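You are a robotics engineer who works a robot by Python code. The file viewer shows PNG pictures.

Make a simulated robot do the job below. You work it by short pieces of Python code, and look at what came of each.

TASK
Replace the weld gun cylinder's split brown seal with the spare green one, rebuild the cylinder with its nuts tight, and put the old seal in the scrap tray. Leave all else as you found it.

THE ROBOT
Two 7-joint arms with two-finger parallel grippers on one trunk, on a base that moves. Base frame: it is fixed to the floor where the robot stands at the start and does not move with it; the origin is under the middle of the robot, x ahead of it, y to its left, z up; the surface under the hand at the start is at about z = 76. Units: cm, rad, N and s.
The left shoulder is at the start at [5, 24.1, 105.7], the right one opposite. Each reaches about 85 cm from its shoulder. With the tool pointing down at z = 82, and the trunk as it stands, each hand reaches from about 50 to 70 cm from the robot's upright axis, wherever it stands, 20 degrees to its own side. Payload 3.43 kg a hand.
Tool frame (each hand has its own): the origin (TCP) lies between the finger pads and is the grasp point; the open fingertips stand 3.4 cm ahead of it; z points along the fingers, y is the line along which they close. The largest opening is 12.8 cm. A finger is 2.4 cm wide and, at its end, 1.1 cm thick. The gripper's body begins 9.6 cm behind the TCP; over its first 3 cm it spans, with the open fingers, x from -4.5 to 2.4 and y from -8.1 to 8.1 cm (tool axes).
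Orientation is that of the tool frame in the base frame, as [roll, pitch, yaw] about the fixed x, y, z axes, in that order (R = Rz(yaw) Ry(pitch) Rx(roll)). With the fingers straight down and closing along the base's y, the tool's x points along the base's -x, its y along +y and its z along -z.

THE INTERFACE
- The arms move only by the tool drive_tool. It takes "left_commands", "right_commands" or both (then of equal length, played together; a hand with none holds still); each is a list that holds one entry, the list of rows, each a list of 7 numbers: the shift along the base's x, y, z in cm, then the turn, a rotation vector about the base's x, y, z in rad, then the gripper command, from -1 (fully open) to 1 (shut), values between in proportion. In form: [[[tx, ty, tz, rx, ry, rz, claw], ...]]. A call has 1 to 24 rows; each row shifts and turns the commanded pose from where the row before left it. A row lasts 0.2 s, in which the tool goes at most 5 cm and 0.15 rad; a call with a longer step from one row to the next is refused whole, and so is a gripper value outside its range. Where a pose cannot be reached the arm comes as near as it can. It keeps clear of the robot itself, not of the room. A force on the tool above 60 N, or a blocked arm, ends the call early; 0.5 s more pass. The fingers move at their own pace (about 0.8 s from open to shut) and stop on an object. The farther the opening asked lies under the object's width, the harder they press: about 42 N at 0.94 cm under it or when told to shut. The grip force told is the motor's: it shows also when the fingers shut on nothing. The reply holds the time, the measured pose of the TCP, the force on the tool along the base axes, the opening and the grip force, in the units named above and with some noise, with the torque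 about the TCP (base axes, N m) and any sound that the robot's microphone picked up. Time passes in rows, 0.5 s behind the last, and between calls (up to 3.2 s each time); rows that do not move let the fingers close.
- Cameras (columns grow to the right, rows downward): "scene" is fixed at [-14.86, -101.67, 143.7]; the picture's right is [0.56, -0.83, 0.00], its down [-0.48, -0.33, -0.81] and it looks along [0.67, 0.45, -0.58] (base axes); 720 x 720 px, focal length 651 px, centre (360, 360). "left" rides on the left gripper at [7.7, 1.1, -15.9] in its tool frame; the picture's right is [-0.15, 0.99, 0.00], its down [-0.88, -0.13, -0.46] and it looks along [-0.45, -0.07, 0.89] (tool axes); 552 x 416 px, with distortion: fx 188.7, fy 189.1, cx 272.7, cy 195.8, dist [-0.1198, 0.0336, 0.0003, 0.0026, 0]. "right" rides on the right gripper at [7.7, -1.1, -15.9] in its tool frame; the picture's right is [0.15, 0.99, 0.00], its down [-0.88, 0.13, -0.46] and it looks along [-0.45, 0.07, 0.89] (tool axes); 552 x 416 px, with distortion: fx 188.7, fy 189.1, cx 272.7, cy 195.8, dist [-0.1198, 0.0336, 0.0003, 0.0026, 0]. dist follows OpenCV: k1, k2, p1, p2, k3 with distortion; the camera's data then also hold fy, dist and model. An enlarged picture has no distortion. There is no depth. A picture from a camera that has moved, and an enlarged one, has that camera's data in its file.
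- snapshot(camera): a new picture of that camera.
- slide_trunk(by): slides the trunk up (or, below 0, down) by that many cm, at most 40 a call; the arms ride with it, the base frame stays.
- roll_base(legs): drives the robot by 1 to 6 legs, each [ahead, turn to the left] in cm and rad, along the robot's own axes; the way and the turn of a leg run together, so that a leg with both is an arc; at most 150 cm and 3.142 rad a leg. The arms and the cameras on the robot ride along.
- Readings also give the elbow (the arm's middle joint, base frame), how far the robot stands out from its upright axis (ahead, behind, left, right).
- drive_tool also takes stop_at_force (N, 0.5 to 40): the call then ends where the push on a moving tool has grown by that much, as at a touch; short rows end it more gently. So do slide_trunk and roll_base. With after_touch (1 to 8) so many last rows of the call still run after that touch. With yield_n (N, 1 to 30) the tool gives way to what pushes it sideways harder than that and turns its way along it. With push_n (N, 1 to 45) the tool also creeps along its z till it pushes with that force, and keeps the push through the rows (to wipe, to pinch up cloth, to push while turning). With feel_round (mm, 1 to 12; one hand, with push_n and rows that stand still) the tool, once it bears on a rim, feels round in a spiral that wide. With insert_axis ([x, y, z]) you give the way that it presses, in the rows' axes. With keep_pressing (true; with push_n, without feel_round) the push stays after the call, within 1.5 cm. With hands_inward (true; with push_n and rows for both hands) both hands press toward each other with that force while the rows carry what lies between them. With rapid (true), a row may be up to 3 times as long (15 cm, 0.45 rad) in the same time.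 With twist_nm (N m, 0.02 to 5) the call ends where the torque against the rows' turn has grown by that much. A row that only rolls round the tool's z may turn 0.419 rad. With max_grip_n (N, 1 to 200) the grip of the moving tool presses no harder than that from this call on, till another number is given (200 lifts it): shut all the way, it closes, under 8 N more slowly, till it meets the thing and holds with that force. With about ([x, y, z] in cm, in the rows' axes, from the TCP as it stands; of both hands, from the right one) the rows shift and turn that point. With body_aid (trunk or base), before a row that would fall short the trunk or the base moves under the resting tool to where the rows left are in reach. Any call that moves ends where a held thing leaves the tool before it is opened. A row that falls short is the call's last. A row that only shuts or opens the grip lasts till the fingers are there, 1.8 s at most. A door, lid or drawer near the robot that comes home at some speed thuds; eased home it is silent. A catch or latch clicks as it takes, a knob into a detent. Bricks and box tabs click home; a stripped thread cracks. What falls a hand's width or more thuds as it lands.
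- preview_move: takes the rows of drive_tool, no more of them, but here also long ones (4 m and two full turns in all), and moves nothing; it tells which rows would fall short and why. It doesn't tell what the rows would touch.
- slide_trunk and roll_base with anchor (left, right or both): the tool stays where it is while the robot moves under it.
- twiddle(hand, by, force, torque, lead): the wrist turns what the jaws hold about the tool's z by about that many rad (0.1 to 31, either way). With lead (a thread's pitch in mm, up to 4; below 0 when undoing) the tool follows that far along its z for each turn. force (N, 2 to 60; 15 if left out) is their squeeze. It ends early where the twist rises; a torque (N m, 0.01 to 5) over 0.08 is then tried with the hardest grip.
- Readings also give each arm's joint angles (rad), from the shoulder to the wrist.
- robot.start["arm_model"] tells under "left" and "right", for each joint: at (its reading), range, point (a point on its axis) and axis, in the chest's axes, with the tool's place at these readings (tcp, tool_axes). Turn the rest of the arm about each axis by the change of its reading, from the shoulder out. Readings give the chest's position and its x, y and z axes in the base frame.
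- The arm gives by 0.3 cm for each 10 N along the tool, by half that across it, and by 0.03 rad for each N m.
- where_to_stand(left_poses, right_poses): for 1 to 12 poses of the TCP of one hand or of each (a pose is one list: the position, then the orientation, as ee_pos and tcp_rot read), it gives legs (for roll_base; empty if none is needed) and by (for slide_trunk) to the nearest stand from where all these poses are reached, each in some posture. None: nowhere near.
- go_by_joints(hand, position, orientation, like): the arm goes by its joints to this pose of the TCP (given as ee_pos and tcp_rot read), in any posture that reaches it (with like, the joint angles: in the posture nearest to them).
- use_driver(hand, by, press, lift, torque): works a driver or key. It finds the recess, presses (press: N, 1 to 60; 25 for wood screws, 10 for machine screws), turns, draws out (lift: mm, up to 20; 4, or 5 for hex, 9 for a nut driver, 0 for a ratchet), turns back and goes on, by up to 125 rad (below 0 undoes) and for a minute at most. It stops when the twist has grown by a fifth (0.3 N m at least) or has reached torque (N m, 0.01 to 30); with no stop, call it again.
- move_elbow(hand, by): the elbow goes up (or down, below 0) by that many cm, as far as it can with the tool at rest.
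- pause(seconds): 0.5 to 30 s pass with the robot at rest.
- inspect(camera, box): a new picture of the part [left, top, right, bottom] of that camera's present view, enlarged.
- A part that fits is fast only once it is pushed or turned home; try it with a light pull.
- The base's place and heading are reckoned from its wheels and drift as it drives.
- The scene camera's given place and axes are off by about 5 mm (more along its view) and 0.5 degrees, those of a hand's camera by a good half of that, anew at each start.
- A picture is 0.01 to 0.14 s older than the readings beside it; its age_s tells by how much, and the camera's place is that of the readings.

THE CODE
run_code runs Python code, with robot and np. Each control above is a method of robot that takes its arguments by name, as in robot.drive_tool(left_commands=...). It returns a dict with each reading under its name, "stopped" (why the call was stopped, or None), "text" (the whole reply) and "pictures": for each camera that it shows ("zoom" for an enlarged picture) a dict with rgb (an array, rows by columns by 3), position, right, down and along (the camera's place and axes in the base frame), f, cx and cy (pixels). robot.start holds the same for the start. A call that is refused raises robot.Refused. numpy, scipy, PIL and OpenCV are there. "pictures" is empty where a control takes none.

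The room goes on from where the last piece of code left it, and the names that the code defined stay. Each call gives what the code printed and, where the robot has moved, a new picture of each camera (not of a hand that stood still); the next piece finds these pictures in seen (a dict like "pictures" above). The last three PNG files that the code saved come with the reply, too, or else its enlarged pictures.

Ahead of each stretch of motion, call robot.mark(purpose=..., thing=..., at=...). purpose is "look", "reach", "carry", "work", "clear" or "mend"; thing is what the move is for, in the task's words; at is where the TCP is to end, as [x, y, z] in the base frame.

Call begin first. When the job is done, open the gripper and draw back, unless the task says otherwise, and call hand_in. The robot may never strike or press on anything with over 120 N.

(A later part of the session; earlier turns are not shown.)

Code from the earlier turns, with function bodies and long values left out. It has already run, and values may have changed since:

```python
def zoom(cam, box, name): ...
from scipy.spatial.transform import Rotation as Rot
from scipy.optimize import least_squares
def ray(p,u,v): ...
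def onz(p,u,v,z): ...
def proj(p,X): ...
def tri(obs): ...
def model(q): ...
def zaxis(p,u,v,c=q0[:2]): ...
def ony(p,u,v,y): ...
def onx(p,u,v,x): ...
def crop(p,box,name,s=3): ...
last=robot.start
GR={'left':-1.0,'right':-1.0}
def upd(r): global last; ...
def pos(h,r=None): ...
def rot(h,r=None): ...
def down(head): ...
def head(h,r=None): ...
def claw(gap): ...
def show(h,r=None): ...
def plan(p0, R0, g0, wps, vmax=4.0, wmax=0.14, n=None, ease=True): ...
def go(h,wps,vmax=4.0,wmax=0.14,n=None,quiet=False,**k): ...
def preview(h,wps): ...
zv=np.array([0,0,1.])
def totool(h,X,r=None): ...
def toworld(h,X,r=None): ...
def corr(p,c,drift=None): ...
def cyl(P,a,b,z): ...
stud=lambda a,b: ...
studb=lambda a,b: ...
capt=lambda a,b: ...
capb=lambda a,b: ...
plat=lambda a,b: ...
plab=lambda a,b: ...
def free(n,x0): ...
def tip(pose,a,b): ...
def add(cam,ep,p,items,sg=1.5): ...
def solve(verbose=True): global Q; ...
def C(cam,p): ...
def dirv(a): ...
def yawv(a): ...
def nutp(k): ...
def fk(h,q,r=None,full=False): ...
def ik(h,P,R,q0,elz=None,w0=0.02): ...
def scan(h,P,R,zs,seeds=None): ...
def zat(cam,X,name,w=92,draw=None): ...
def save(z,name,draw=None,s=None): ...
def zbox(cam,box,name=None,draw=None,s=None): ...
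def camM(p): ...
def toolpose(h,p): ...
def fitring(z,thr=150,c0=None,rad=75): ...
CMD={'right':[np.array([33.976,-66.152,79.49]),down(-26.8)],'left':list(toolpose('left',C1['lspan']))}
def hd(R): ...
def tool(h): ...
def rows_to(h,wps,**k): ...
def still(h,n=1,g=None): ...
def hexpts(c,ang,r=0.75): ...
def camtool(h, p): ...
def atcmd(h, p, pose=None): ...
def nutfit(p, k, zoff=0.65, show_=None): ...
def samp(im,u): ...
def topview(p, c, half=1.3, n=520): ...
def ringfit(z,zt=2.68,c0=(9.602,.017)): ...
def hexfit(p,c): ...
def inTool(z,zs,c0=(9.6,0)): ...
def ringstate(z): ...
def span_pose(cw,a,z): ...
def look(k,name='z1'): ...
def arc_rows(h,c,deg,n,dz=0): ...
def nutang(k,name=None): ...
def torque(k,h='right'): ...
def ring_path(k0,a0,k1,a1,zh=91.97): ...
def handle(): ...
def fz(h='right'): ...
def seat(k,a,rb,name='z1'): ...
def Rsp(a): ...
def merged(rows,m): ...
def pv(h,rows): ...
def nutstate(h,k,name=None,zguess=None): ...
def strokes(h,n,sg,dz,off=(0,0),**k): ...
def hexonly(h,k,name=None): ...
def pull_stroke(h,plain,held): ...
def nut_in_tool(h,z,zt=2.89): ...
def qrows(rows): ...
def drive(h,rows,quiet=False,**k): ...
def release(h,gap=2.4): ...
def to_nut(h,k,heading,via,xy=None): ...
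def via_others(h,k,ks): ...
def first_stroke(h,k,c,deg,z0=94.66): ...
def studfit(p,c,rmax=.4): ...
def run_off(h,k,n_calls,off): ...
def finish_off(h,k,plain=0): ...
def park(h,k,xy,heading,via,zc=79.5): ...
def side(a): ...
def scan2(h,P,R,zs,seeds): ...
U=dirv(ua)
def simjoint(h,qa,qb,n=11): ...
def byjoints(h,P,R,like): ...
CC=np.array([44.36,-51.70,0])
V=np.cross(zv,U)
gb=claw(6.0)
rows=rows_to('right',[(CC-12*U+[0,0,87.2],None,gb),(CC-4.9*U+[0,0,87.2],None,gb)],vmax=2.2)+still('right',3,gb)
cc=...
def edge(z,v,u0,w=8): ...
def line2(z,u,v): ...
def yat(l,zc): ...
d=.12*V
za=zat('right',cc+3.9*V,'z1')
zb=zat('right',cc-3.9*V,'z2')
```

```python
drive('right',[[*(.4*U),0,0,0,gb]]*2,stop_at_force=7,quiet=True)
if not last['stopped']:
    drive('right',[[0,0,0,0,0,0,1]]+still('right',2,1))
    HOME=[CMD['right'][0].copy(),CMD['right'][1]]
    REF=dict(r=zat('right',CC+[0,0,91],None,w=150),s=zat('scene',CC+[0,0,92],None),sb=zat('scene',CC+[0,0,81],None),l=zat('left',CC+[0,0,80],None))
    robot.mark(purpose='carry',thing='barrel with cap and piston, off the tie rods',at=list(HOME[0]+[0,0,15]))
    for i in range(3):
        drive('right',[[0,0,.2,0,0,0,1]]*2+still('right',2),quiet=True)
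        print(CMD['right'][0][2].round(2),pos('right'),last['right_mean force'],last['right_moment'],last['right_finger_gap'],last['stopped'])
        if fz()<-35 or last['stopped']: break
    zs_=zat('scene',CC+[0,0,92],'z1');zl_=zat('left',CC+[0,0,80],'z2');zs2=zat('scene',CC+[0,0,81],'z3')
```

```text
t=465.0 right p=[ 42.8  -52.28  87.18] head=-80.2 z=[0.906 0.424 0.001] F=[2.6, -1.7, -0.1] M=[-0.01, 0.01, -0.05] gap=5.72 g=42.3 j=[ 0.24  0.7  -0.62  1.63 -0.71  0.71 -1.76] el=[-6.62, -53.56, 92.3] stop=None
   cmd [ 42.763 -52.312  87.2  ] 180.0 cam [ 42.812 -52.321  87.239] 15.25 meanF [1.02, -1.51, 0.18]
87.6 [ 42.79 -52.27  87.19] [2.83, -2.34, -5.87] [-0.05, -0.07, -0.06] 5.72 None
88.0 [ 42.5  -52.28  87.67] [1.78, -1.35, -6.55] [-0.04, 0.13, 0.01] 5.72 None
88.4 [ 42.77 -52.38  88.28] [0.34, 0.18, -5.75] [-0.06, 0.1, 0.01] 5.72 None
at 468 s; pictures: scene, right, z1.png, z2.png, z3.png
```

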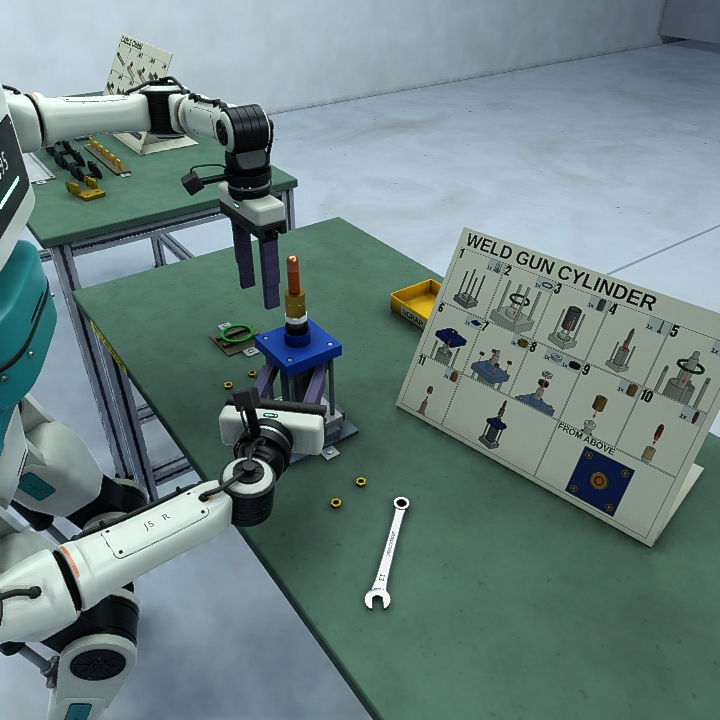

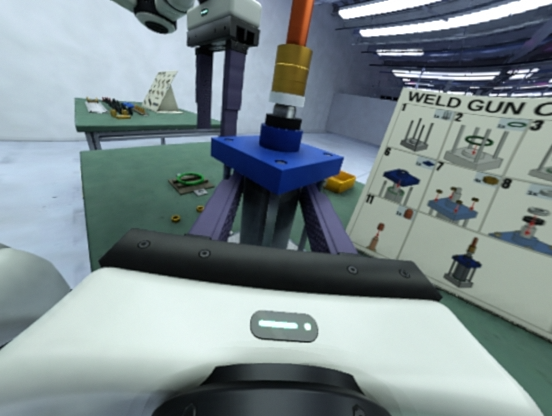

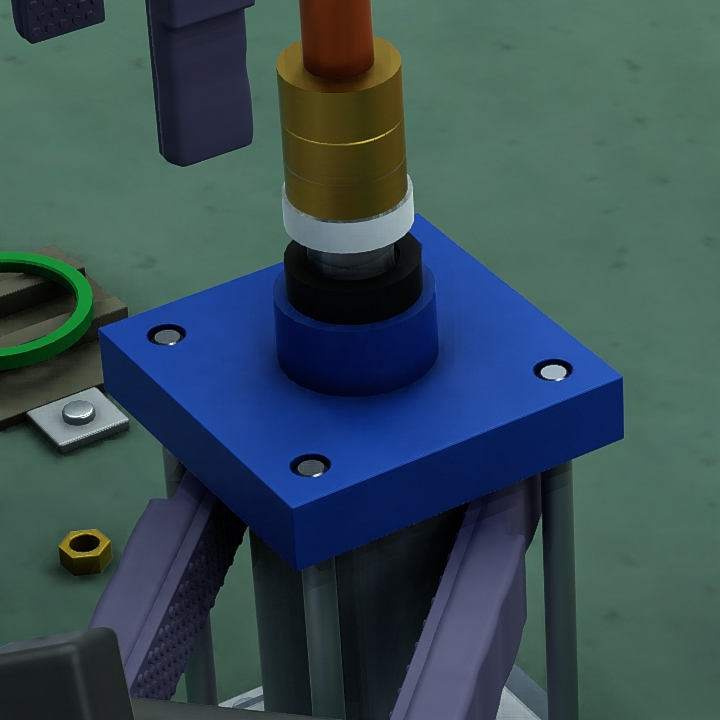

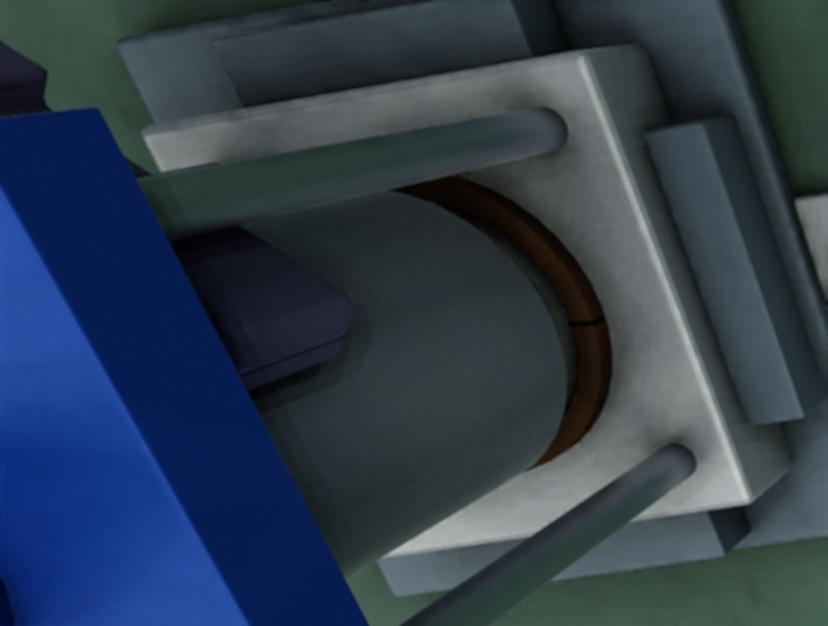

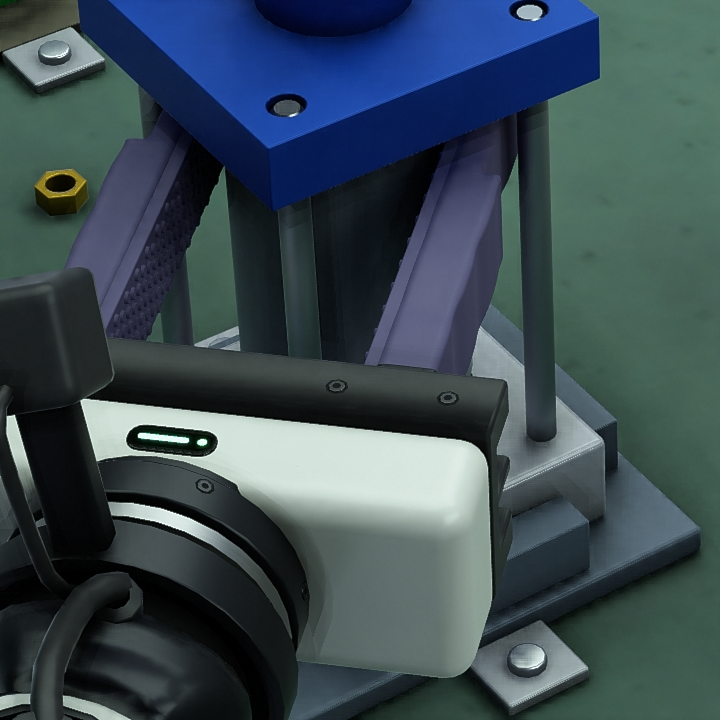

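```python
for dzs in([.3,.3,.3],[.15,.15,.15],[.2,.2,.2]):
    drive('right',[[0,0,d,0,0,0,1] for d in dzs]+still('right',2),quiet=True)
    print(CMD['right'][0][2].round(2),pos('right'),last['right_mean force'],last['right_moment'],last['right_finger_gap'],last['stopped'])
    if fz()<-25 or last['stopped']: break
zr_=zat('right',CC+[0,0,98],'z1',w=130);zl_=zat('left',CC+[0,0,80],'z2');zs2=zat('scene',CC+[0,0,85],'z3')
```

```text
89.3 [ 42.8  -52.37  89.24] [-1.05, 0.1, -6.02] [-0.04, 0.14, 0.04] 5.72 None
89.75 [ 42.77 -52.42  89.41] [0.15, 0.16, -13.2] [-0.1, 0.23, 0.0] 5.72 None
90.35 [ 42.76 -52.37  90.17] [-0.07, 0.24, -13.16] [-0.09, 0.2, 0.01] 5.72 None
at 471 s; pictures: scene, right, z1.png, z2.png, z3.png
```

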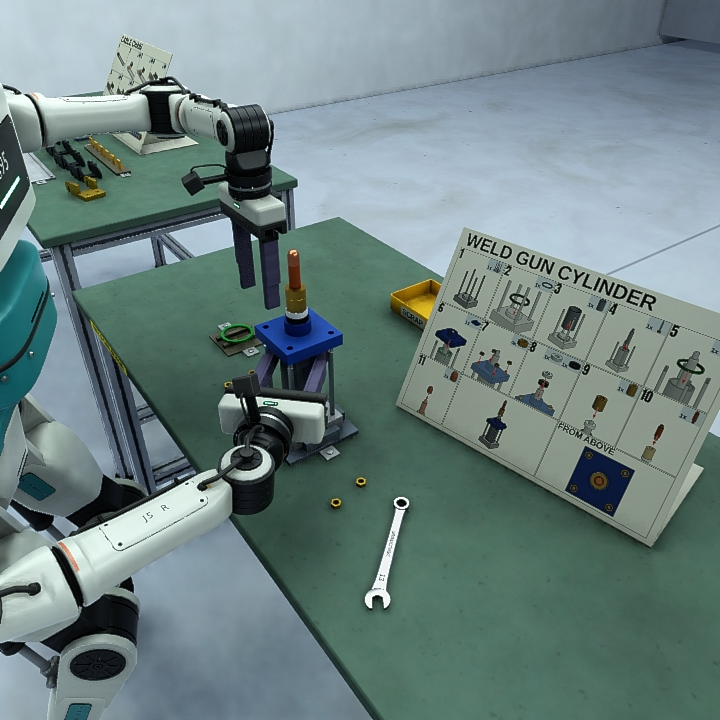

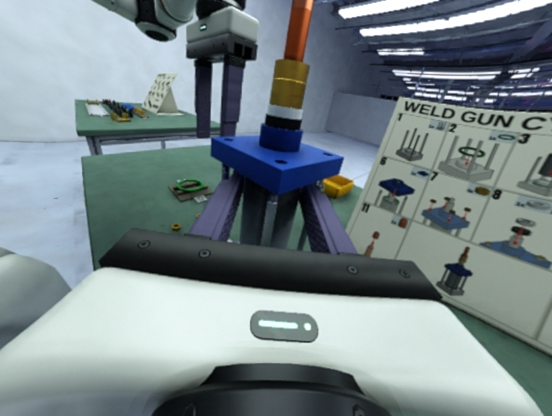

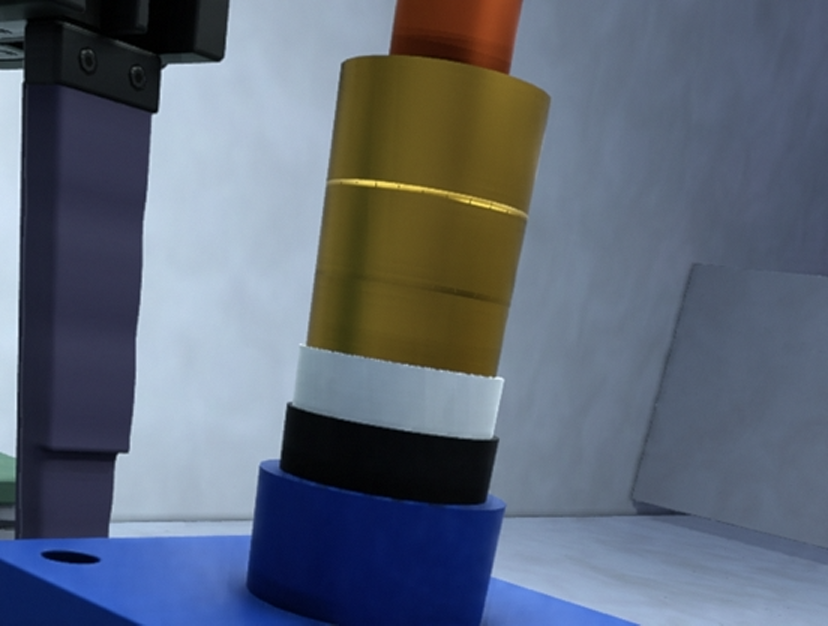

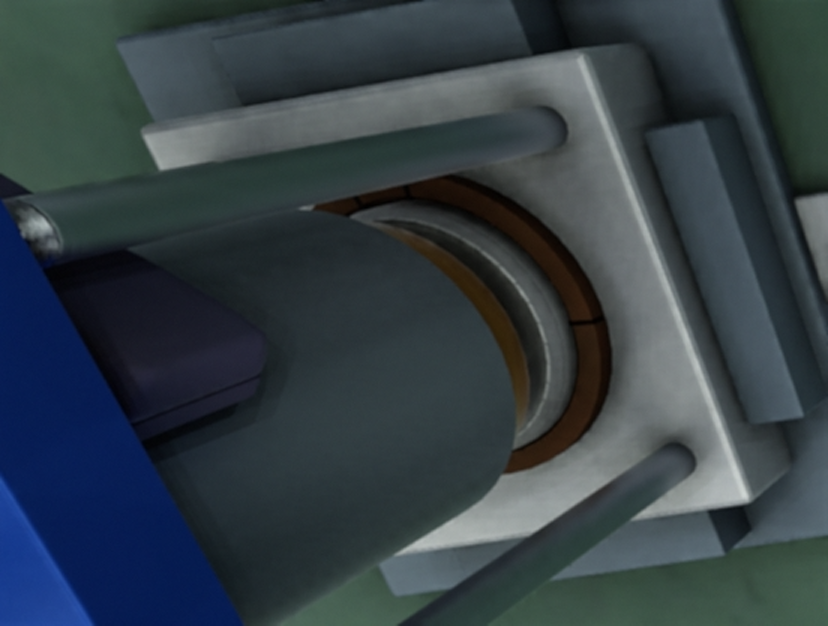

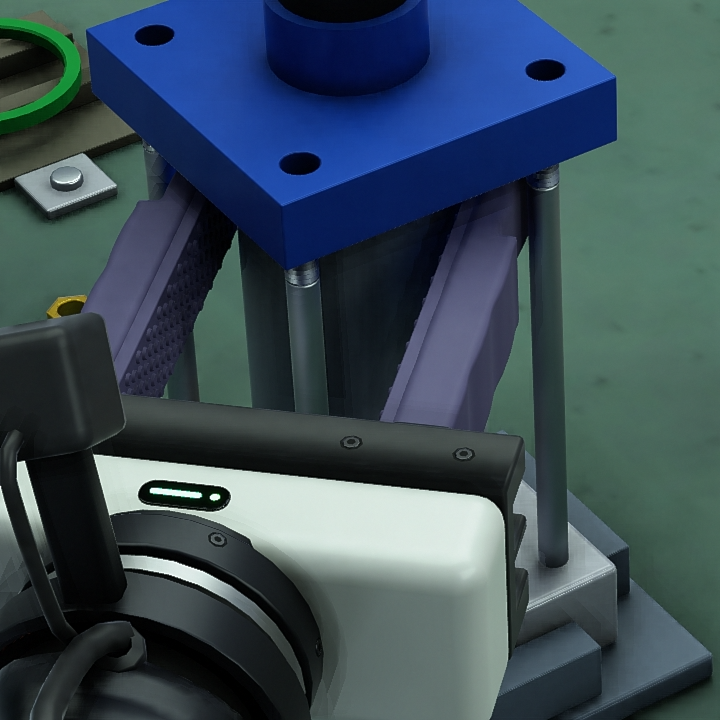

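```python
REF2=dict(cmd=[CMD['right'][0].copy(),CMD['right'][1]],r=zat('right',CC+[0,0,93],None,w=150),s=zat('scene',CC+[0,0,93],None),l=zat('left',CC+[0,0,93],None,w=150),rz=zr_)
def smooth(h,P,n,g=None):
    s_=np.linspace(0,1,n+1);s_=s_**2*(3-2*s_);p0=CMD[h][0]
    pts=np.array([p0]+list(P),float);L=np.r_[0,np.cumsum(np.linalg.norm(np.diff(pts,axis=0),axis=1))]
    X=np.stack([np.interp(s_*L[-1],L,pts[:,i]) for i in range(3)],1)
    return [[*d,0,0,0,GR[h] if g is None else g] for d in np.diff(X,axis=0)]
TOP=HOME[0]+[0,0,15.4]
rows=smooth('right',[TOP],14)+still('right',1)
if pv('right',rows):
    drive('right',rows)
    zs_=zat('scene',CC+[0,0,96],'z1');zl_=zat('left',CC+[0,0,80],'z2');zl2_=zat('left',CC+[0,0,95],'z3',w=140)
```

```text
every row is in reach
t=475.2 right p=[ 42.72 -52.3  102.59] head=156.8 z=[0.905 0.424 0.001] F=[0.7, 0.2, -12.9] M=[-0.09, 0.19, -0.03] gap=5.72 g=42.2 j=[ 0.52  0.96 -0.72  1.97 -0.72  0.48 -1.34] el=[-8.46, -59.48, 100.06] stop=None
   cmd [ 42.763 -52.312 102.6  ] 180.0 cam [ 42.709 -52.278 102.473] 132.73 meanF None
at 475 s; pictures: scene, right, z1.png, z2.png, z3.png
```

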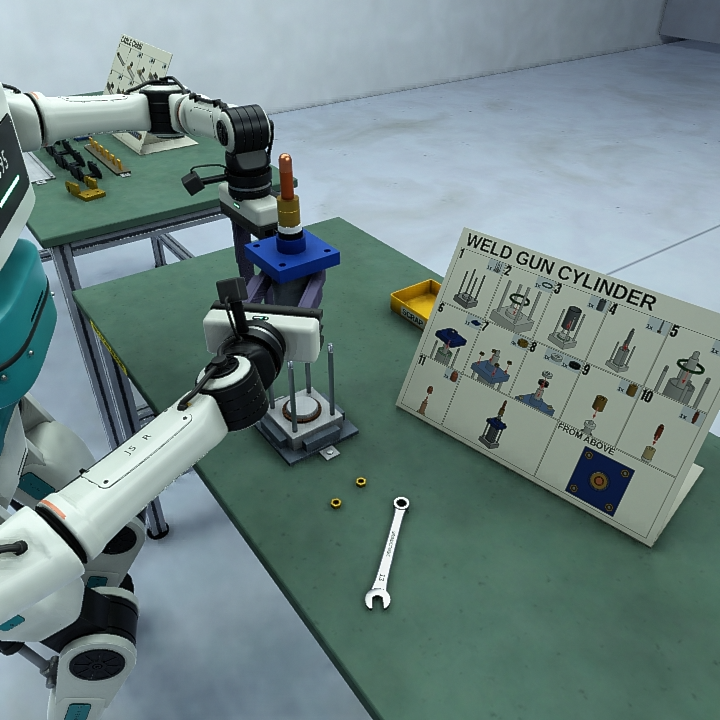

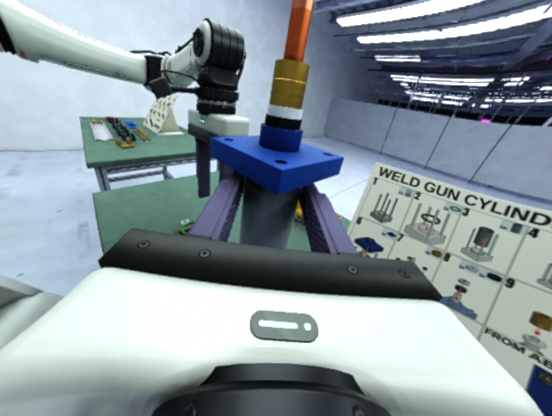

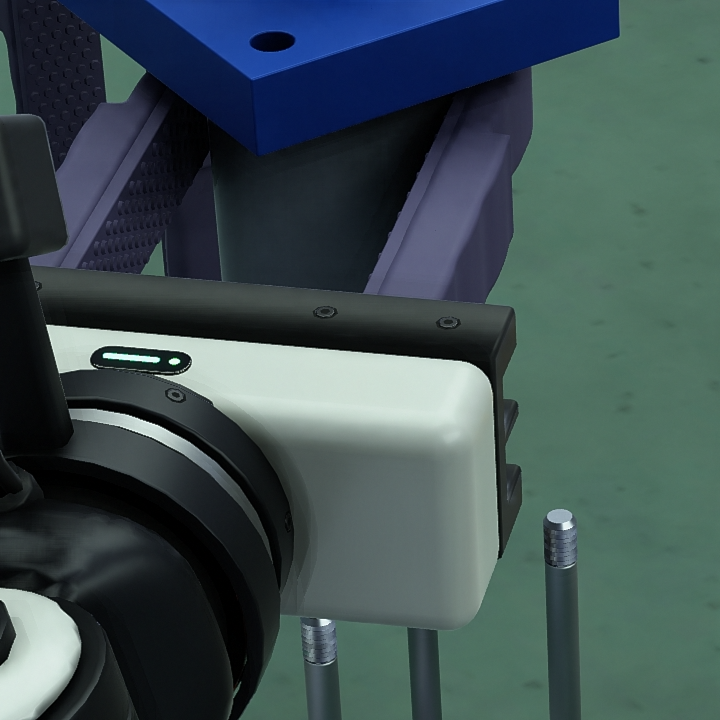

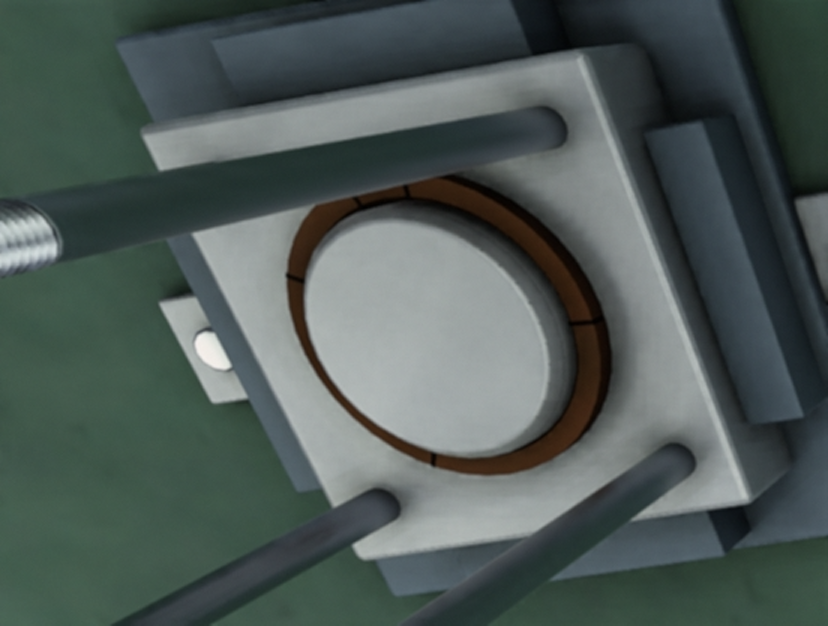

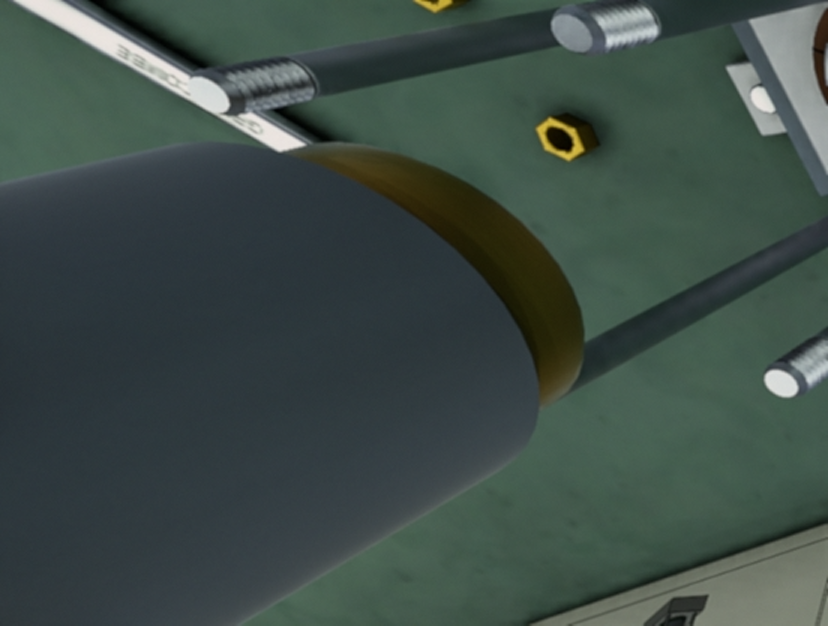

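```python
def circfit(p,pts,x0,fix={}):
    names=[k for k in('x','y','z','r') if k not in fix]
    def res(v):
        d=dict(fix,**dict(zip(names,v)));return [np.hypot(*(onz(p,u,w,d['z'])[:2]-[d['x'],d['y']]))-d['r'] for u,w in pts]
    r=least_squares(res,[x0[k] for k in names]);return {k:round(float(x),3) for k,x in zip(names,r.x)},np.abs(r.fun).max().round(3)
pl=C('left',atcmd('left',zl2_,CMD['left']));x0=dict(x=44.36,y=-51.7,z=94,r=2.5)
print('studs',[onz(pl,u/1.5,v/1.5,Q['zs']) for u,v in[(208,92),(571,32),(782,382)]])
bar=np.array([(290,152),(370,185),(450,245),(505,310),(535,380),(537,425)])/1.5
pis=np.array([(340,142),(420,157),(500,205),(560,270),(584,335),(575,380)])/1.5
print('barrel',circfit(pl,bar,x0,dict(r=2.9)),circfit(pl,bar,x0,dict(x=44.36,y=-51.7)))
print('piston',circfit(pl,pis,x0,dict(r=2.45)),circfit(pl,pis,x0,dict(x=44.36,y=-51.7)))
PIS0=zl2_
pl=C('left',atcmd('left',zl_,CMD['left']));x0['z']=80
top=np.array([(400,218),(330,250),(307,320),(340,385),(420,440),(490,455),(540,410),(535,330),(480,255)])/1.5
print('spigot top',circfit(pl,top,x0,dict(z=80.35)),circfit(pl,top,x0,dict(x=44.36,y=-51.7)))
so=np.array([(300,215),(287,275),(310,355),(370,425),(433,465),(500,474),(570,440)])/1.5
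print('seal outer top',circfit(pl,so,x0,dict(z=79.75)),circfit(pl,so,x0,dict(x=44.36,y=-51.7)))
zr2=zat('right',CMD['right'][0]+1.7*U+[0,0,10.8],None,w=130)
print(np.abs(seen['right']['rgb'][40:200,200:350].astype(int)-0).mean())
sp=zat('left',np.array([56.6,-26.4,77.5]),'z1');zs_=zat('scene',CC+[0,0,80],'z2')
```

```text
studs [array([ 39.924, -53.443,  92.169]), array([ 42.137, -47.311,  92.169]), array([ 48.366, -49.51 ,  92.169])]
barrel ({'x': 44.242, 'y': -50.844, 'z': 95.74}, np.float64(0.034)) ({'z': 95.145, 'r': 2.969}, np.float64(0.176))
piston ({'x': 44.146, 'y': -51.528, 'z': 93.783}, np.float64(0.03)) ({'z': 93.775, 'r': 2.551}, np.float64(0.241))
spigot top ({'x': 44.224, 'y': -51.499, 'r': 2.225}, np.float64(0.129)) ({'z': 80.095, 'r': 2.247}, np.float64(0.239))
seal outer top ({'x': 44.12, 'y': -51.379, 'r': 3.002}, np.float64(0.068)) ({'z': 79.619, 'r': 2.868}, np.float64(0.374))
97.63506944444444
at 475 s; pictures: z1.png, z2.png
```

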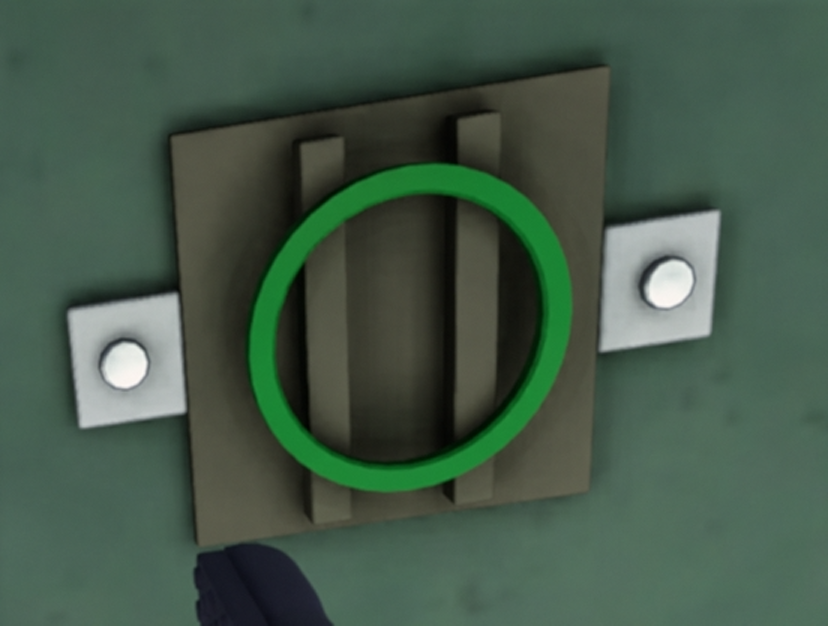

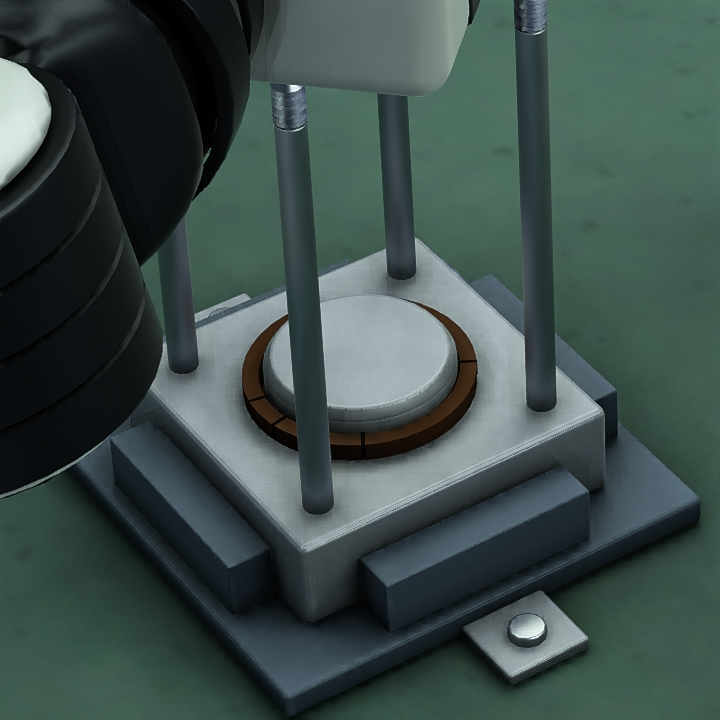

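```python
def drive2(rl,rr,quiet=False,**k):
    n=max(len(rl),len(rr));rl=qrows(list(rl)+[[0,0,0,0,0,0,rl[-1][6]]]*(n-len(rl)));rr=qrows(list(rr)+[[0,0,0,0,0,0,rr[-1][6]]]*(n-len(rr)))
    for i in range(0,n,24):
        r=upd(robot.drive_tool(left_commands=[rl[i:i+24]],right_commands=[rr[i:i+24]],**k))
        for h,rows in(('left',rl[i:i+24]),('right',rr[i:i+24])):
            GR[h]=rows[-1][6]
            if r['stopped']: t=tool(h);CMD[h]=[(t[0]+pos(h))/2,t[1]]
            else:
                for row in rows: CMD[h]=[CMD[h][0]+row[:3],Rot.from_rotvec(row[3:6])*CMD[h][1]]
        if r['stopped']: break
    if not quiet:
        for h in('left','right'): show(h);print('   cmd',CMD[h][0],r.get(h+'_mean force'))
    return r
TH=Q['yaw'];nv=dirv(np.degrees(TH));lv=dirv(np.degrees(TH)+90)
ASIDE=TOP-15.5*lv
CL=np.array([44.35,-51.55,0])
rr=smooth('right',[ASIDE],13)
rl=still('left',7)+rows_to('left',[(CL+12*lv+[0,0,92],None,None),(CL+2*lv+[0,0,88.5],None,None),(CL+[0,0,85.5],None,None)],vmax=2.2)+still('left',2)
print(len(rl))
if pv('right',rr) and pv('left',rl):
    robot.mark(purpose='reach',thing='split brown seal',at=list(CL+[0,0,82.8]))
    drive2(rl,rr)
    z=zat('left',CL+[0,0,80],'z1',w=110);zp=zat('left',ASIDE+1.7*U-[0,0,8],'z2',w=150);zr2=zat('right',CMD['right'][0]+1.7*U+[0,0,10.8],'z3',w=130)
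```

```text
20
every row is in reach
left hand would fall short: row 18 (row 18: the arm would meet the other arm; short by 0.5 cm and 0.0 rad; the last pose is in reach with the trunk moved by -5.0 cm; with body_aid the robot looks for a place from which the rows are in reach)
at 475 s; pictures: scene
```

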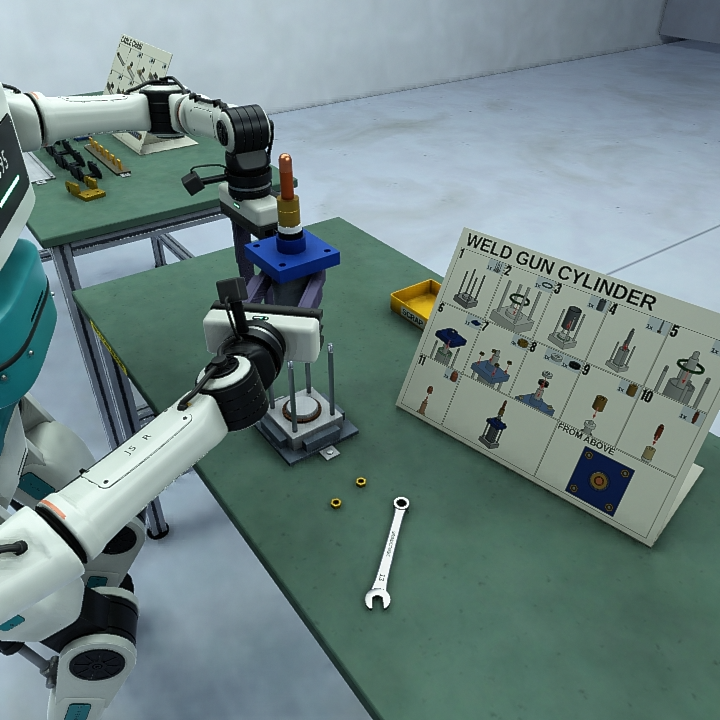

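```python
def pv2(rl,rr):
    n=max(len(rl),len(rr));rl=list(rl)+[[0,0,0,0,0,0,rl[-1][6]]]*(n-len(rl));rr=list(rr)+[[0,0,0,0,0,0,rr[-1][6]]]*(n-len(rr));m=int(np.ceil(n/24))
    t=robot.preview_move(left_commands=[merged(rl,m)],right_commands=[merged(rr,m)])['text'];print(t);return t.startswith('every')
if pv2(rl,rr):
    robot.mark(purpose='reach',thing='split brown seal',at=list(CL+[0,0,82.8]))
    drive2(rl,rr)
    z=zat('left',CL+[0,0,80],'z1',w=110);zp=zat('left',ASIDE+1.7*U-[0,0,8],'z2',w=150);zr2=zat('right',CMD['right'][0]+1.7*U+[0,0,10.8],'z3',w=130)
```

```text
every row is in reach
t=479.9 left p=[ 44.51 -51.65  85.34] head=160.0 z=[-0.005  0.001 -1.   ] F=[-0.8, 0.2, 0.1] M=[-0.01, 0.03, 0.0] gap=7.26 g=0.1 j=[ 1.36 -0.04 -1.5   1.16  1.35 -1.55  1.61] el=[54.19, -23.09, 109.96] stop=None
   cmd [ 44.346 -51.555  85.504] [-0.1, -0.18, -0.15]
t=479.9 right p=[ 37.49 -66.88 102.71] head=159.7 z=[0.906 0.424 0.001] F=[0.3, -0.5, -14.3] M=[-0.1, 0.23, -0.02] gap=5.72 g=42.1 j=[ 0.53  0.98 -0.51  1.52 -0.55  0.98 -1.49] el=[-8.95, -59.95, 101.29] stop=None
   cmd [ 37.473 -66.882 102.6  ] [0.2, 0.01, -13.4]
at 480 s; pictures: scene, right, left, z1.png, z2.png, z3.png
```

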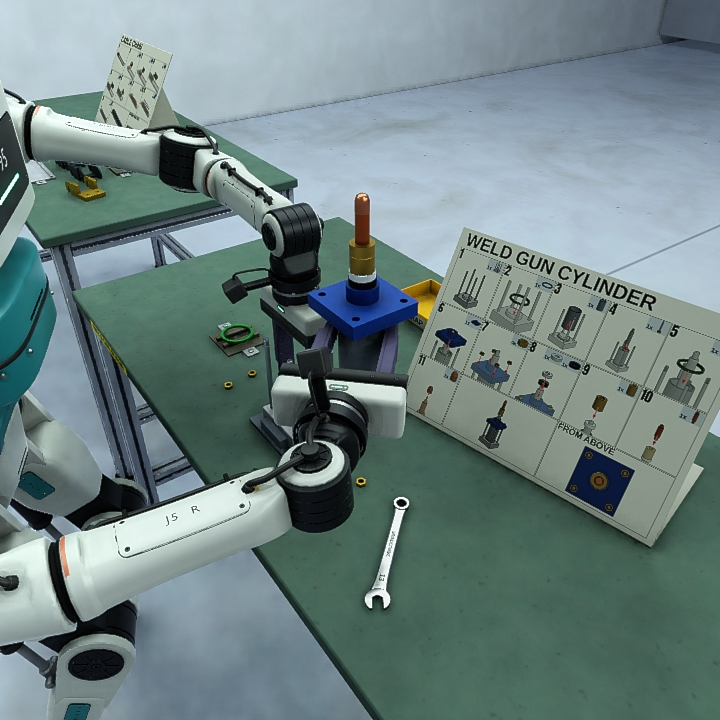

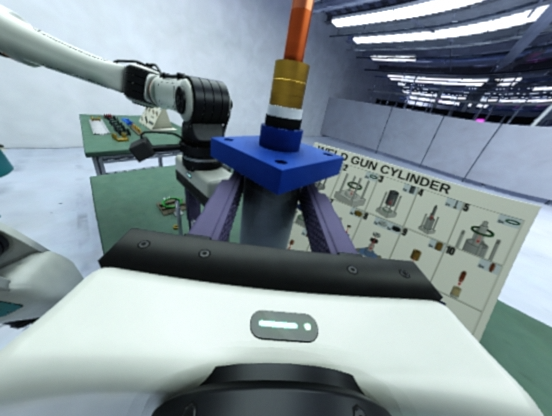

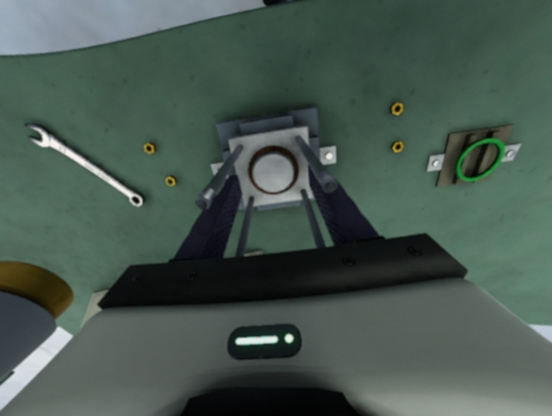

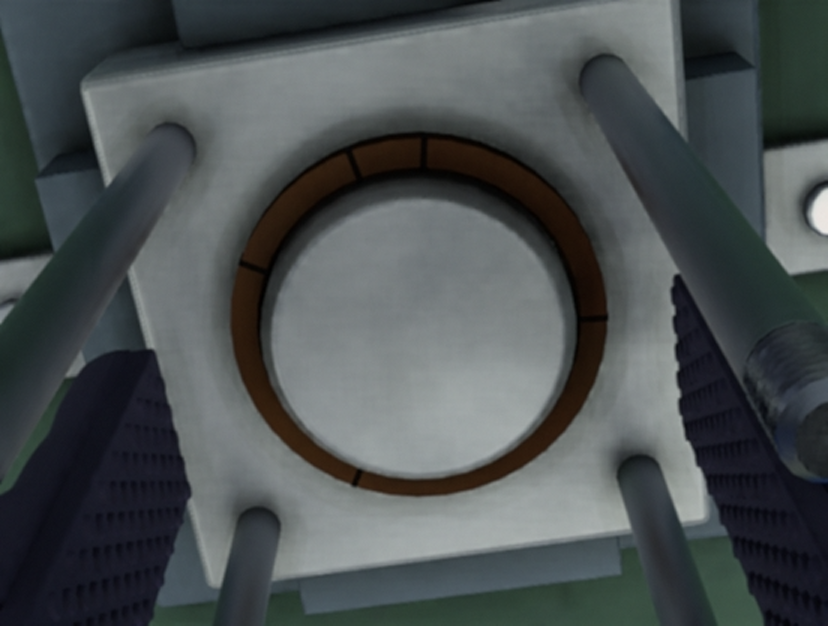

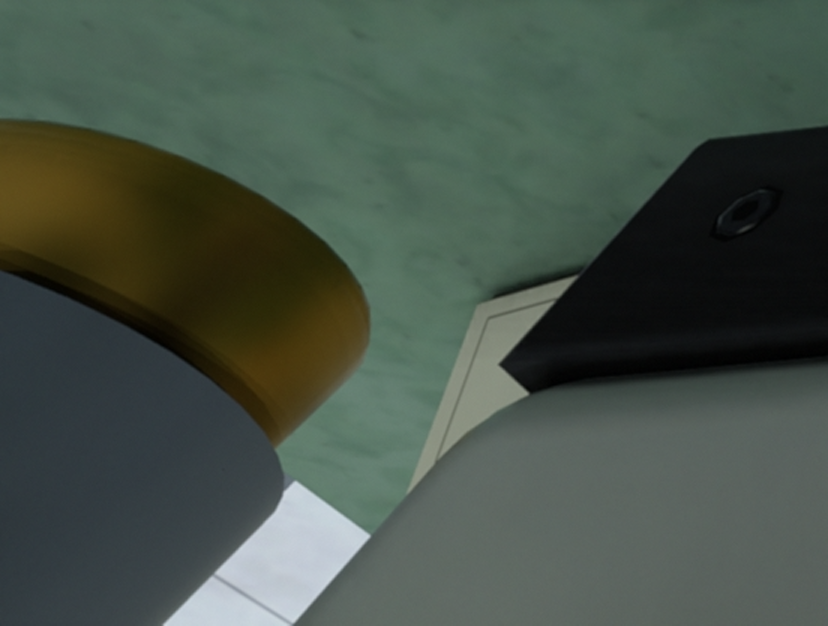

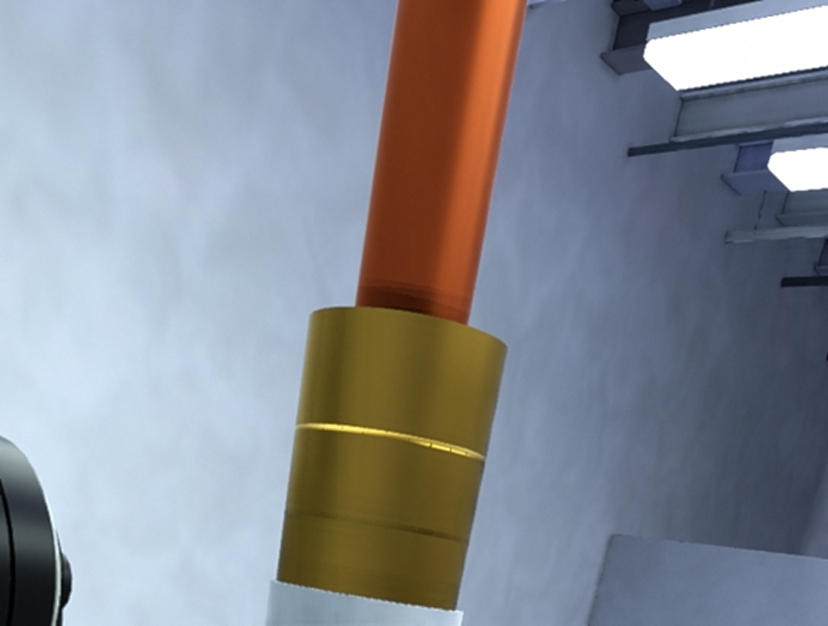

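```python
pl=C('left',atcmd('left',zp,CMD['left']));ca=ASIDE+1.75*U;x0=dict(x=ca[0],y=ca[1],z=94,r=2.5)
bar=np.array([(5,272),(100,311),(190,365),(255,420),(283,480)])/1.5;pis=np.array([(10,120),(110,137),(200,171),(300,232),(355,283),(370,325)])/1.5
print(ca,circfit(pl,bar,x0,dict(r=2.9,z=95.1)),circfit(pl,bar,x0,dict(r=2.9)),circfit(pl,pis,x0,dict(r=2.45)))
def ringedge(p,c,r0,r1,f,sgn,angles=range(0,360,4),rfix=None):
    im=p['rgb'].astype(float);c=np.array(c,float);t=np.arange(r0,r1,.01)
    for it in range(2):
        X=[]
        for a in np.radians(list(angles)):
            P=c+np.c_[t*np.cos(a),t*np.sin(a),0*t];v=f(samp(im,proj(p,P)));X.append(P[np.argmax(sgn*np.gradient(v)),:2])
        X=np.array(X);r=least_squares(lambda x:np.hypot(*(X-x[:2]).T)-(rfix or x[2]),[*c[:2],(r0+r1)/2],loss='cauchy',f_scale=.02);c[:2]=r.x[:2]
    return c,round(r.x[2],3),round(float(np.median(np.abs(r.fun))),3)
pl=C('left',atcmd('left',z,CMD['left']))
far=range(250,430,4)
so=ringedge(pl,CL+[0,0,79.75],2.7,3.4,lambda v:v.mean(1),1,far);print('seal outer (far half, top edge)',so)
so2=ringedge(pl,CL+[0,0,79.34],2.7,3.4,lambda v:v.mean(1),1,range(70,250,4));print('near half, bottom edge',so2)
print('inner',ringedge(pl,CL+[0,0,79.75],2.3,2.8,lambda v:v[:,0]-v[:,2],1,range(70,250,4)))
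```

```text
[ 39.061 -66.141 102.6  ] ({'x': 39.073, 'y': -67.17}, np.float64(0.035)) ({'x': 37.181, 'y': -45.158, 'z': 100.811}, np.float64(0.0)) ({'x': 38.906, 'y': -66.445, 'z': 93.916}, np.float64(0.032))
seal outer (far half, top edge) (array([ 44.249, -51.567,  79.75 ]), np.float64(3.019), 0.005)
near half, bottom edge (array([ 44.267, -51.579,  79.34 ]), np.float64(3.041), 0.007)
inner (array([ 44.26 , -51.571,  79.75 ]), np.float64(2.59), 0.008)
at 480 s; pictures: none, as the robot has not moved
```

```python
gs=claw(7.2);d=np.array([44.28,-51.57,0])-CMD['left'][0]*[1,1,0]
drive('left',[[d[0],d[1],-1,0,0,0,gs],[0,0,-.8,0,0,0,gs],[0,0,-.4,0,0,0,gs],[0,0,-.2,0,0,0,gs]]+[[0,0,-.1,0,0,0,gs]]*5,stop_at_force=3)
z=zat('left',CL+[0,0,80],'z1',w=110);pl=C('left',atcmd('left',z,CMD['left']))
so=ringedge(pl,CL+[0,0,79.75],2.7,3.3,lambda v:v.mean(1),1,range(280,400,4));print(so,ringedge(pl,CL+[0,0,79.75],2.3,2.8,lambda v:v[:,0]-v[:,2],1,range(70,250,4)))
```

```text
t=482.7 left p=[ 44.27 -51.7   82.78] head=160.0 z=[-0.005  0.001 -1.   ] F=[0.0, 1.2, 1.7] M=[-0.04, -0.02, -0.01] gap=7.23 g=0.1 j=[ 1.32 -0.05 -1.52  1.13  1.32 -1.52  1.6 ] el=[53.83, -23.17, 108.38] stop=stopped in row 9 (left hand): the force on the tool changed by as much as was asked; the commanded pose now lies on the row's line, as far along as the tool got
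   cmd [ 44.276 -51.575  82.747] 160.04 cam [ 44.229 -51.743  82.711] 160.09 meanF None
(array([ 44.343, -51.518,  79.75 ]), np.float64(2.989), 0.003) (array([ 44.354, -51.525,  79.75 ]), np.float64(2.567), 0.007)
at 483 s; pictures: scene, right, left, z1.png
```

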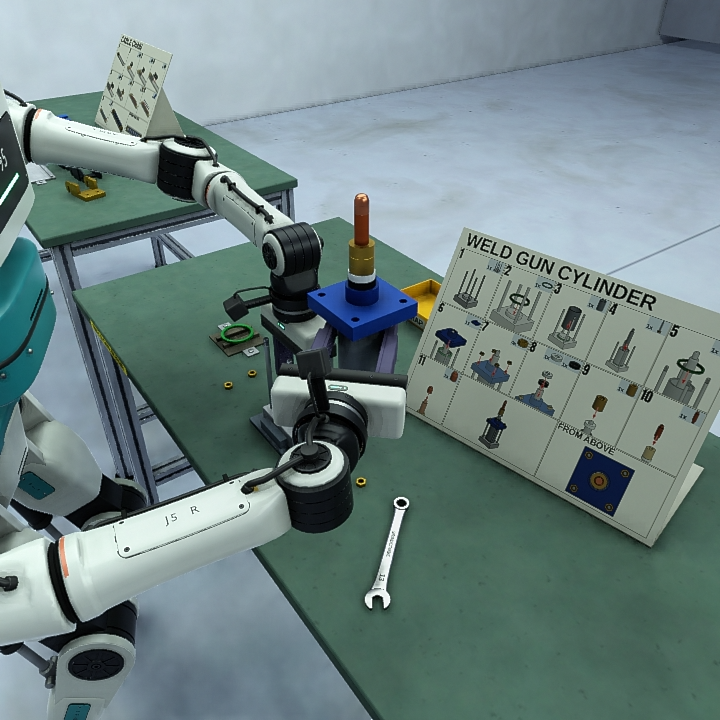

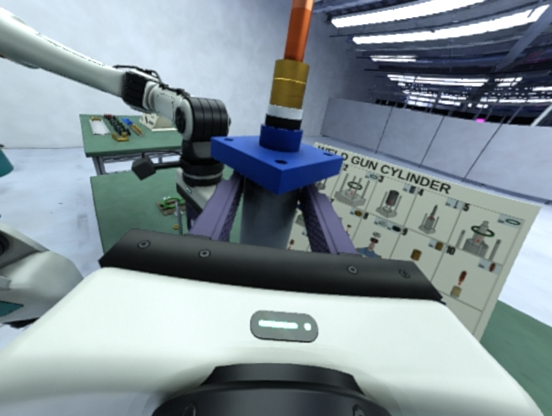

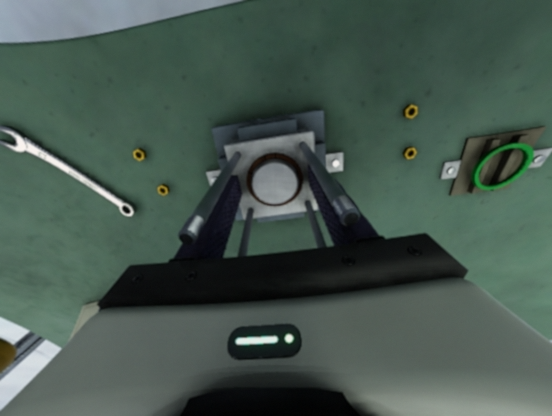

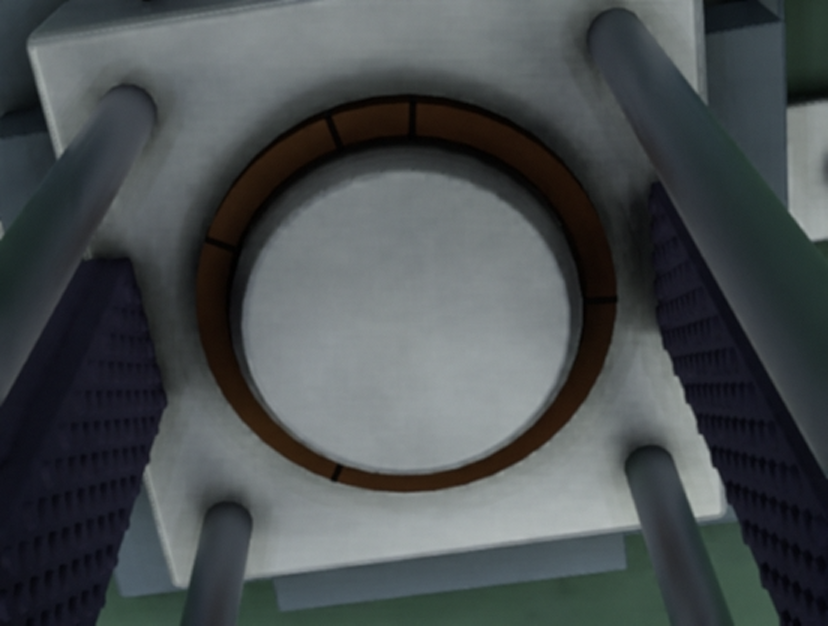

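```python
GS=claw(5.5)
drive('left',[[.06,.04,.06,0,0,0,claw(6.7)],[0,0,0,0,0,0,GS],[0,0,0,0,0,0,GS]])
SEALPOSE=CMD['left'][0].copy()
robot.mark(purpose='carry',thing='split brown seal',at=[84,-49,82])
drive('left',[[0,0,.25,0,0,0,GS]]*2+[[0,0,.5,0,0,0,GS]]*3,stop_at_force=20)
z=zat('left',CL+[0,0,81],'z1',w=110)
pl=C('left',robot.snapshot(camera='left')['pictures']['left'])
```

```text
t=484.2 left p=[ 44.27 -51.66  82.78] head=160.0 z=[-0.003  0.001 -1.   ] F=[0.5, -0.3, 0.2] M=[0.03, -0.01, 0.0] gap=5.89 g=14.5 j=[ 1.32 -0.05 -1.52  1.13  1.32 -1.52  1.6 ] el=[53.71, -23.26, 108.76] stop=None
   cmd [ 44.336 -51.535  82.807] 160.04 cam [ 44.303 -51.702  82.754] 160.1 meanF [0.43, 0.03, 0.06]
t=485.7 left p=[ 44.26 -51.64  84.89] head=160.0 z=[-0.003  0.001 -1.   ] F=[-1.3, -0.4, -0.6] M=[0.0, -0.01, 0.01] gap=5.89 g=14.6 j=[ 1.35 -0.04 -1.5   1.15  1.33 -1.56  1.61] el=[53.73, -23.23, 109.54] stop=None
   cmd [ 44.336 -51.535  84.807] 160.04 cam [ 44.312 -51.677  84.97 ] 160.15 meanF None
at 486 s; pictures: scene, left, z1.png
```

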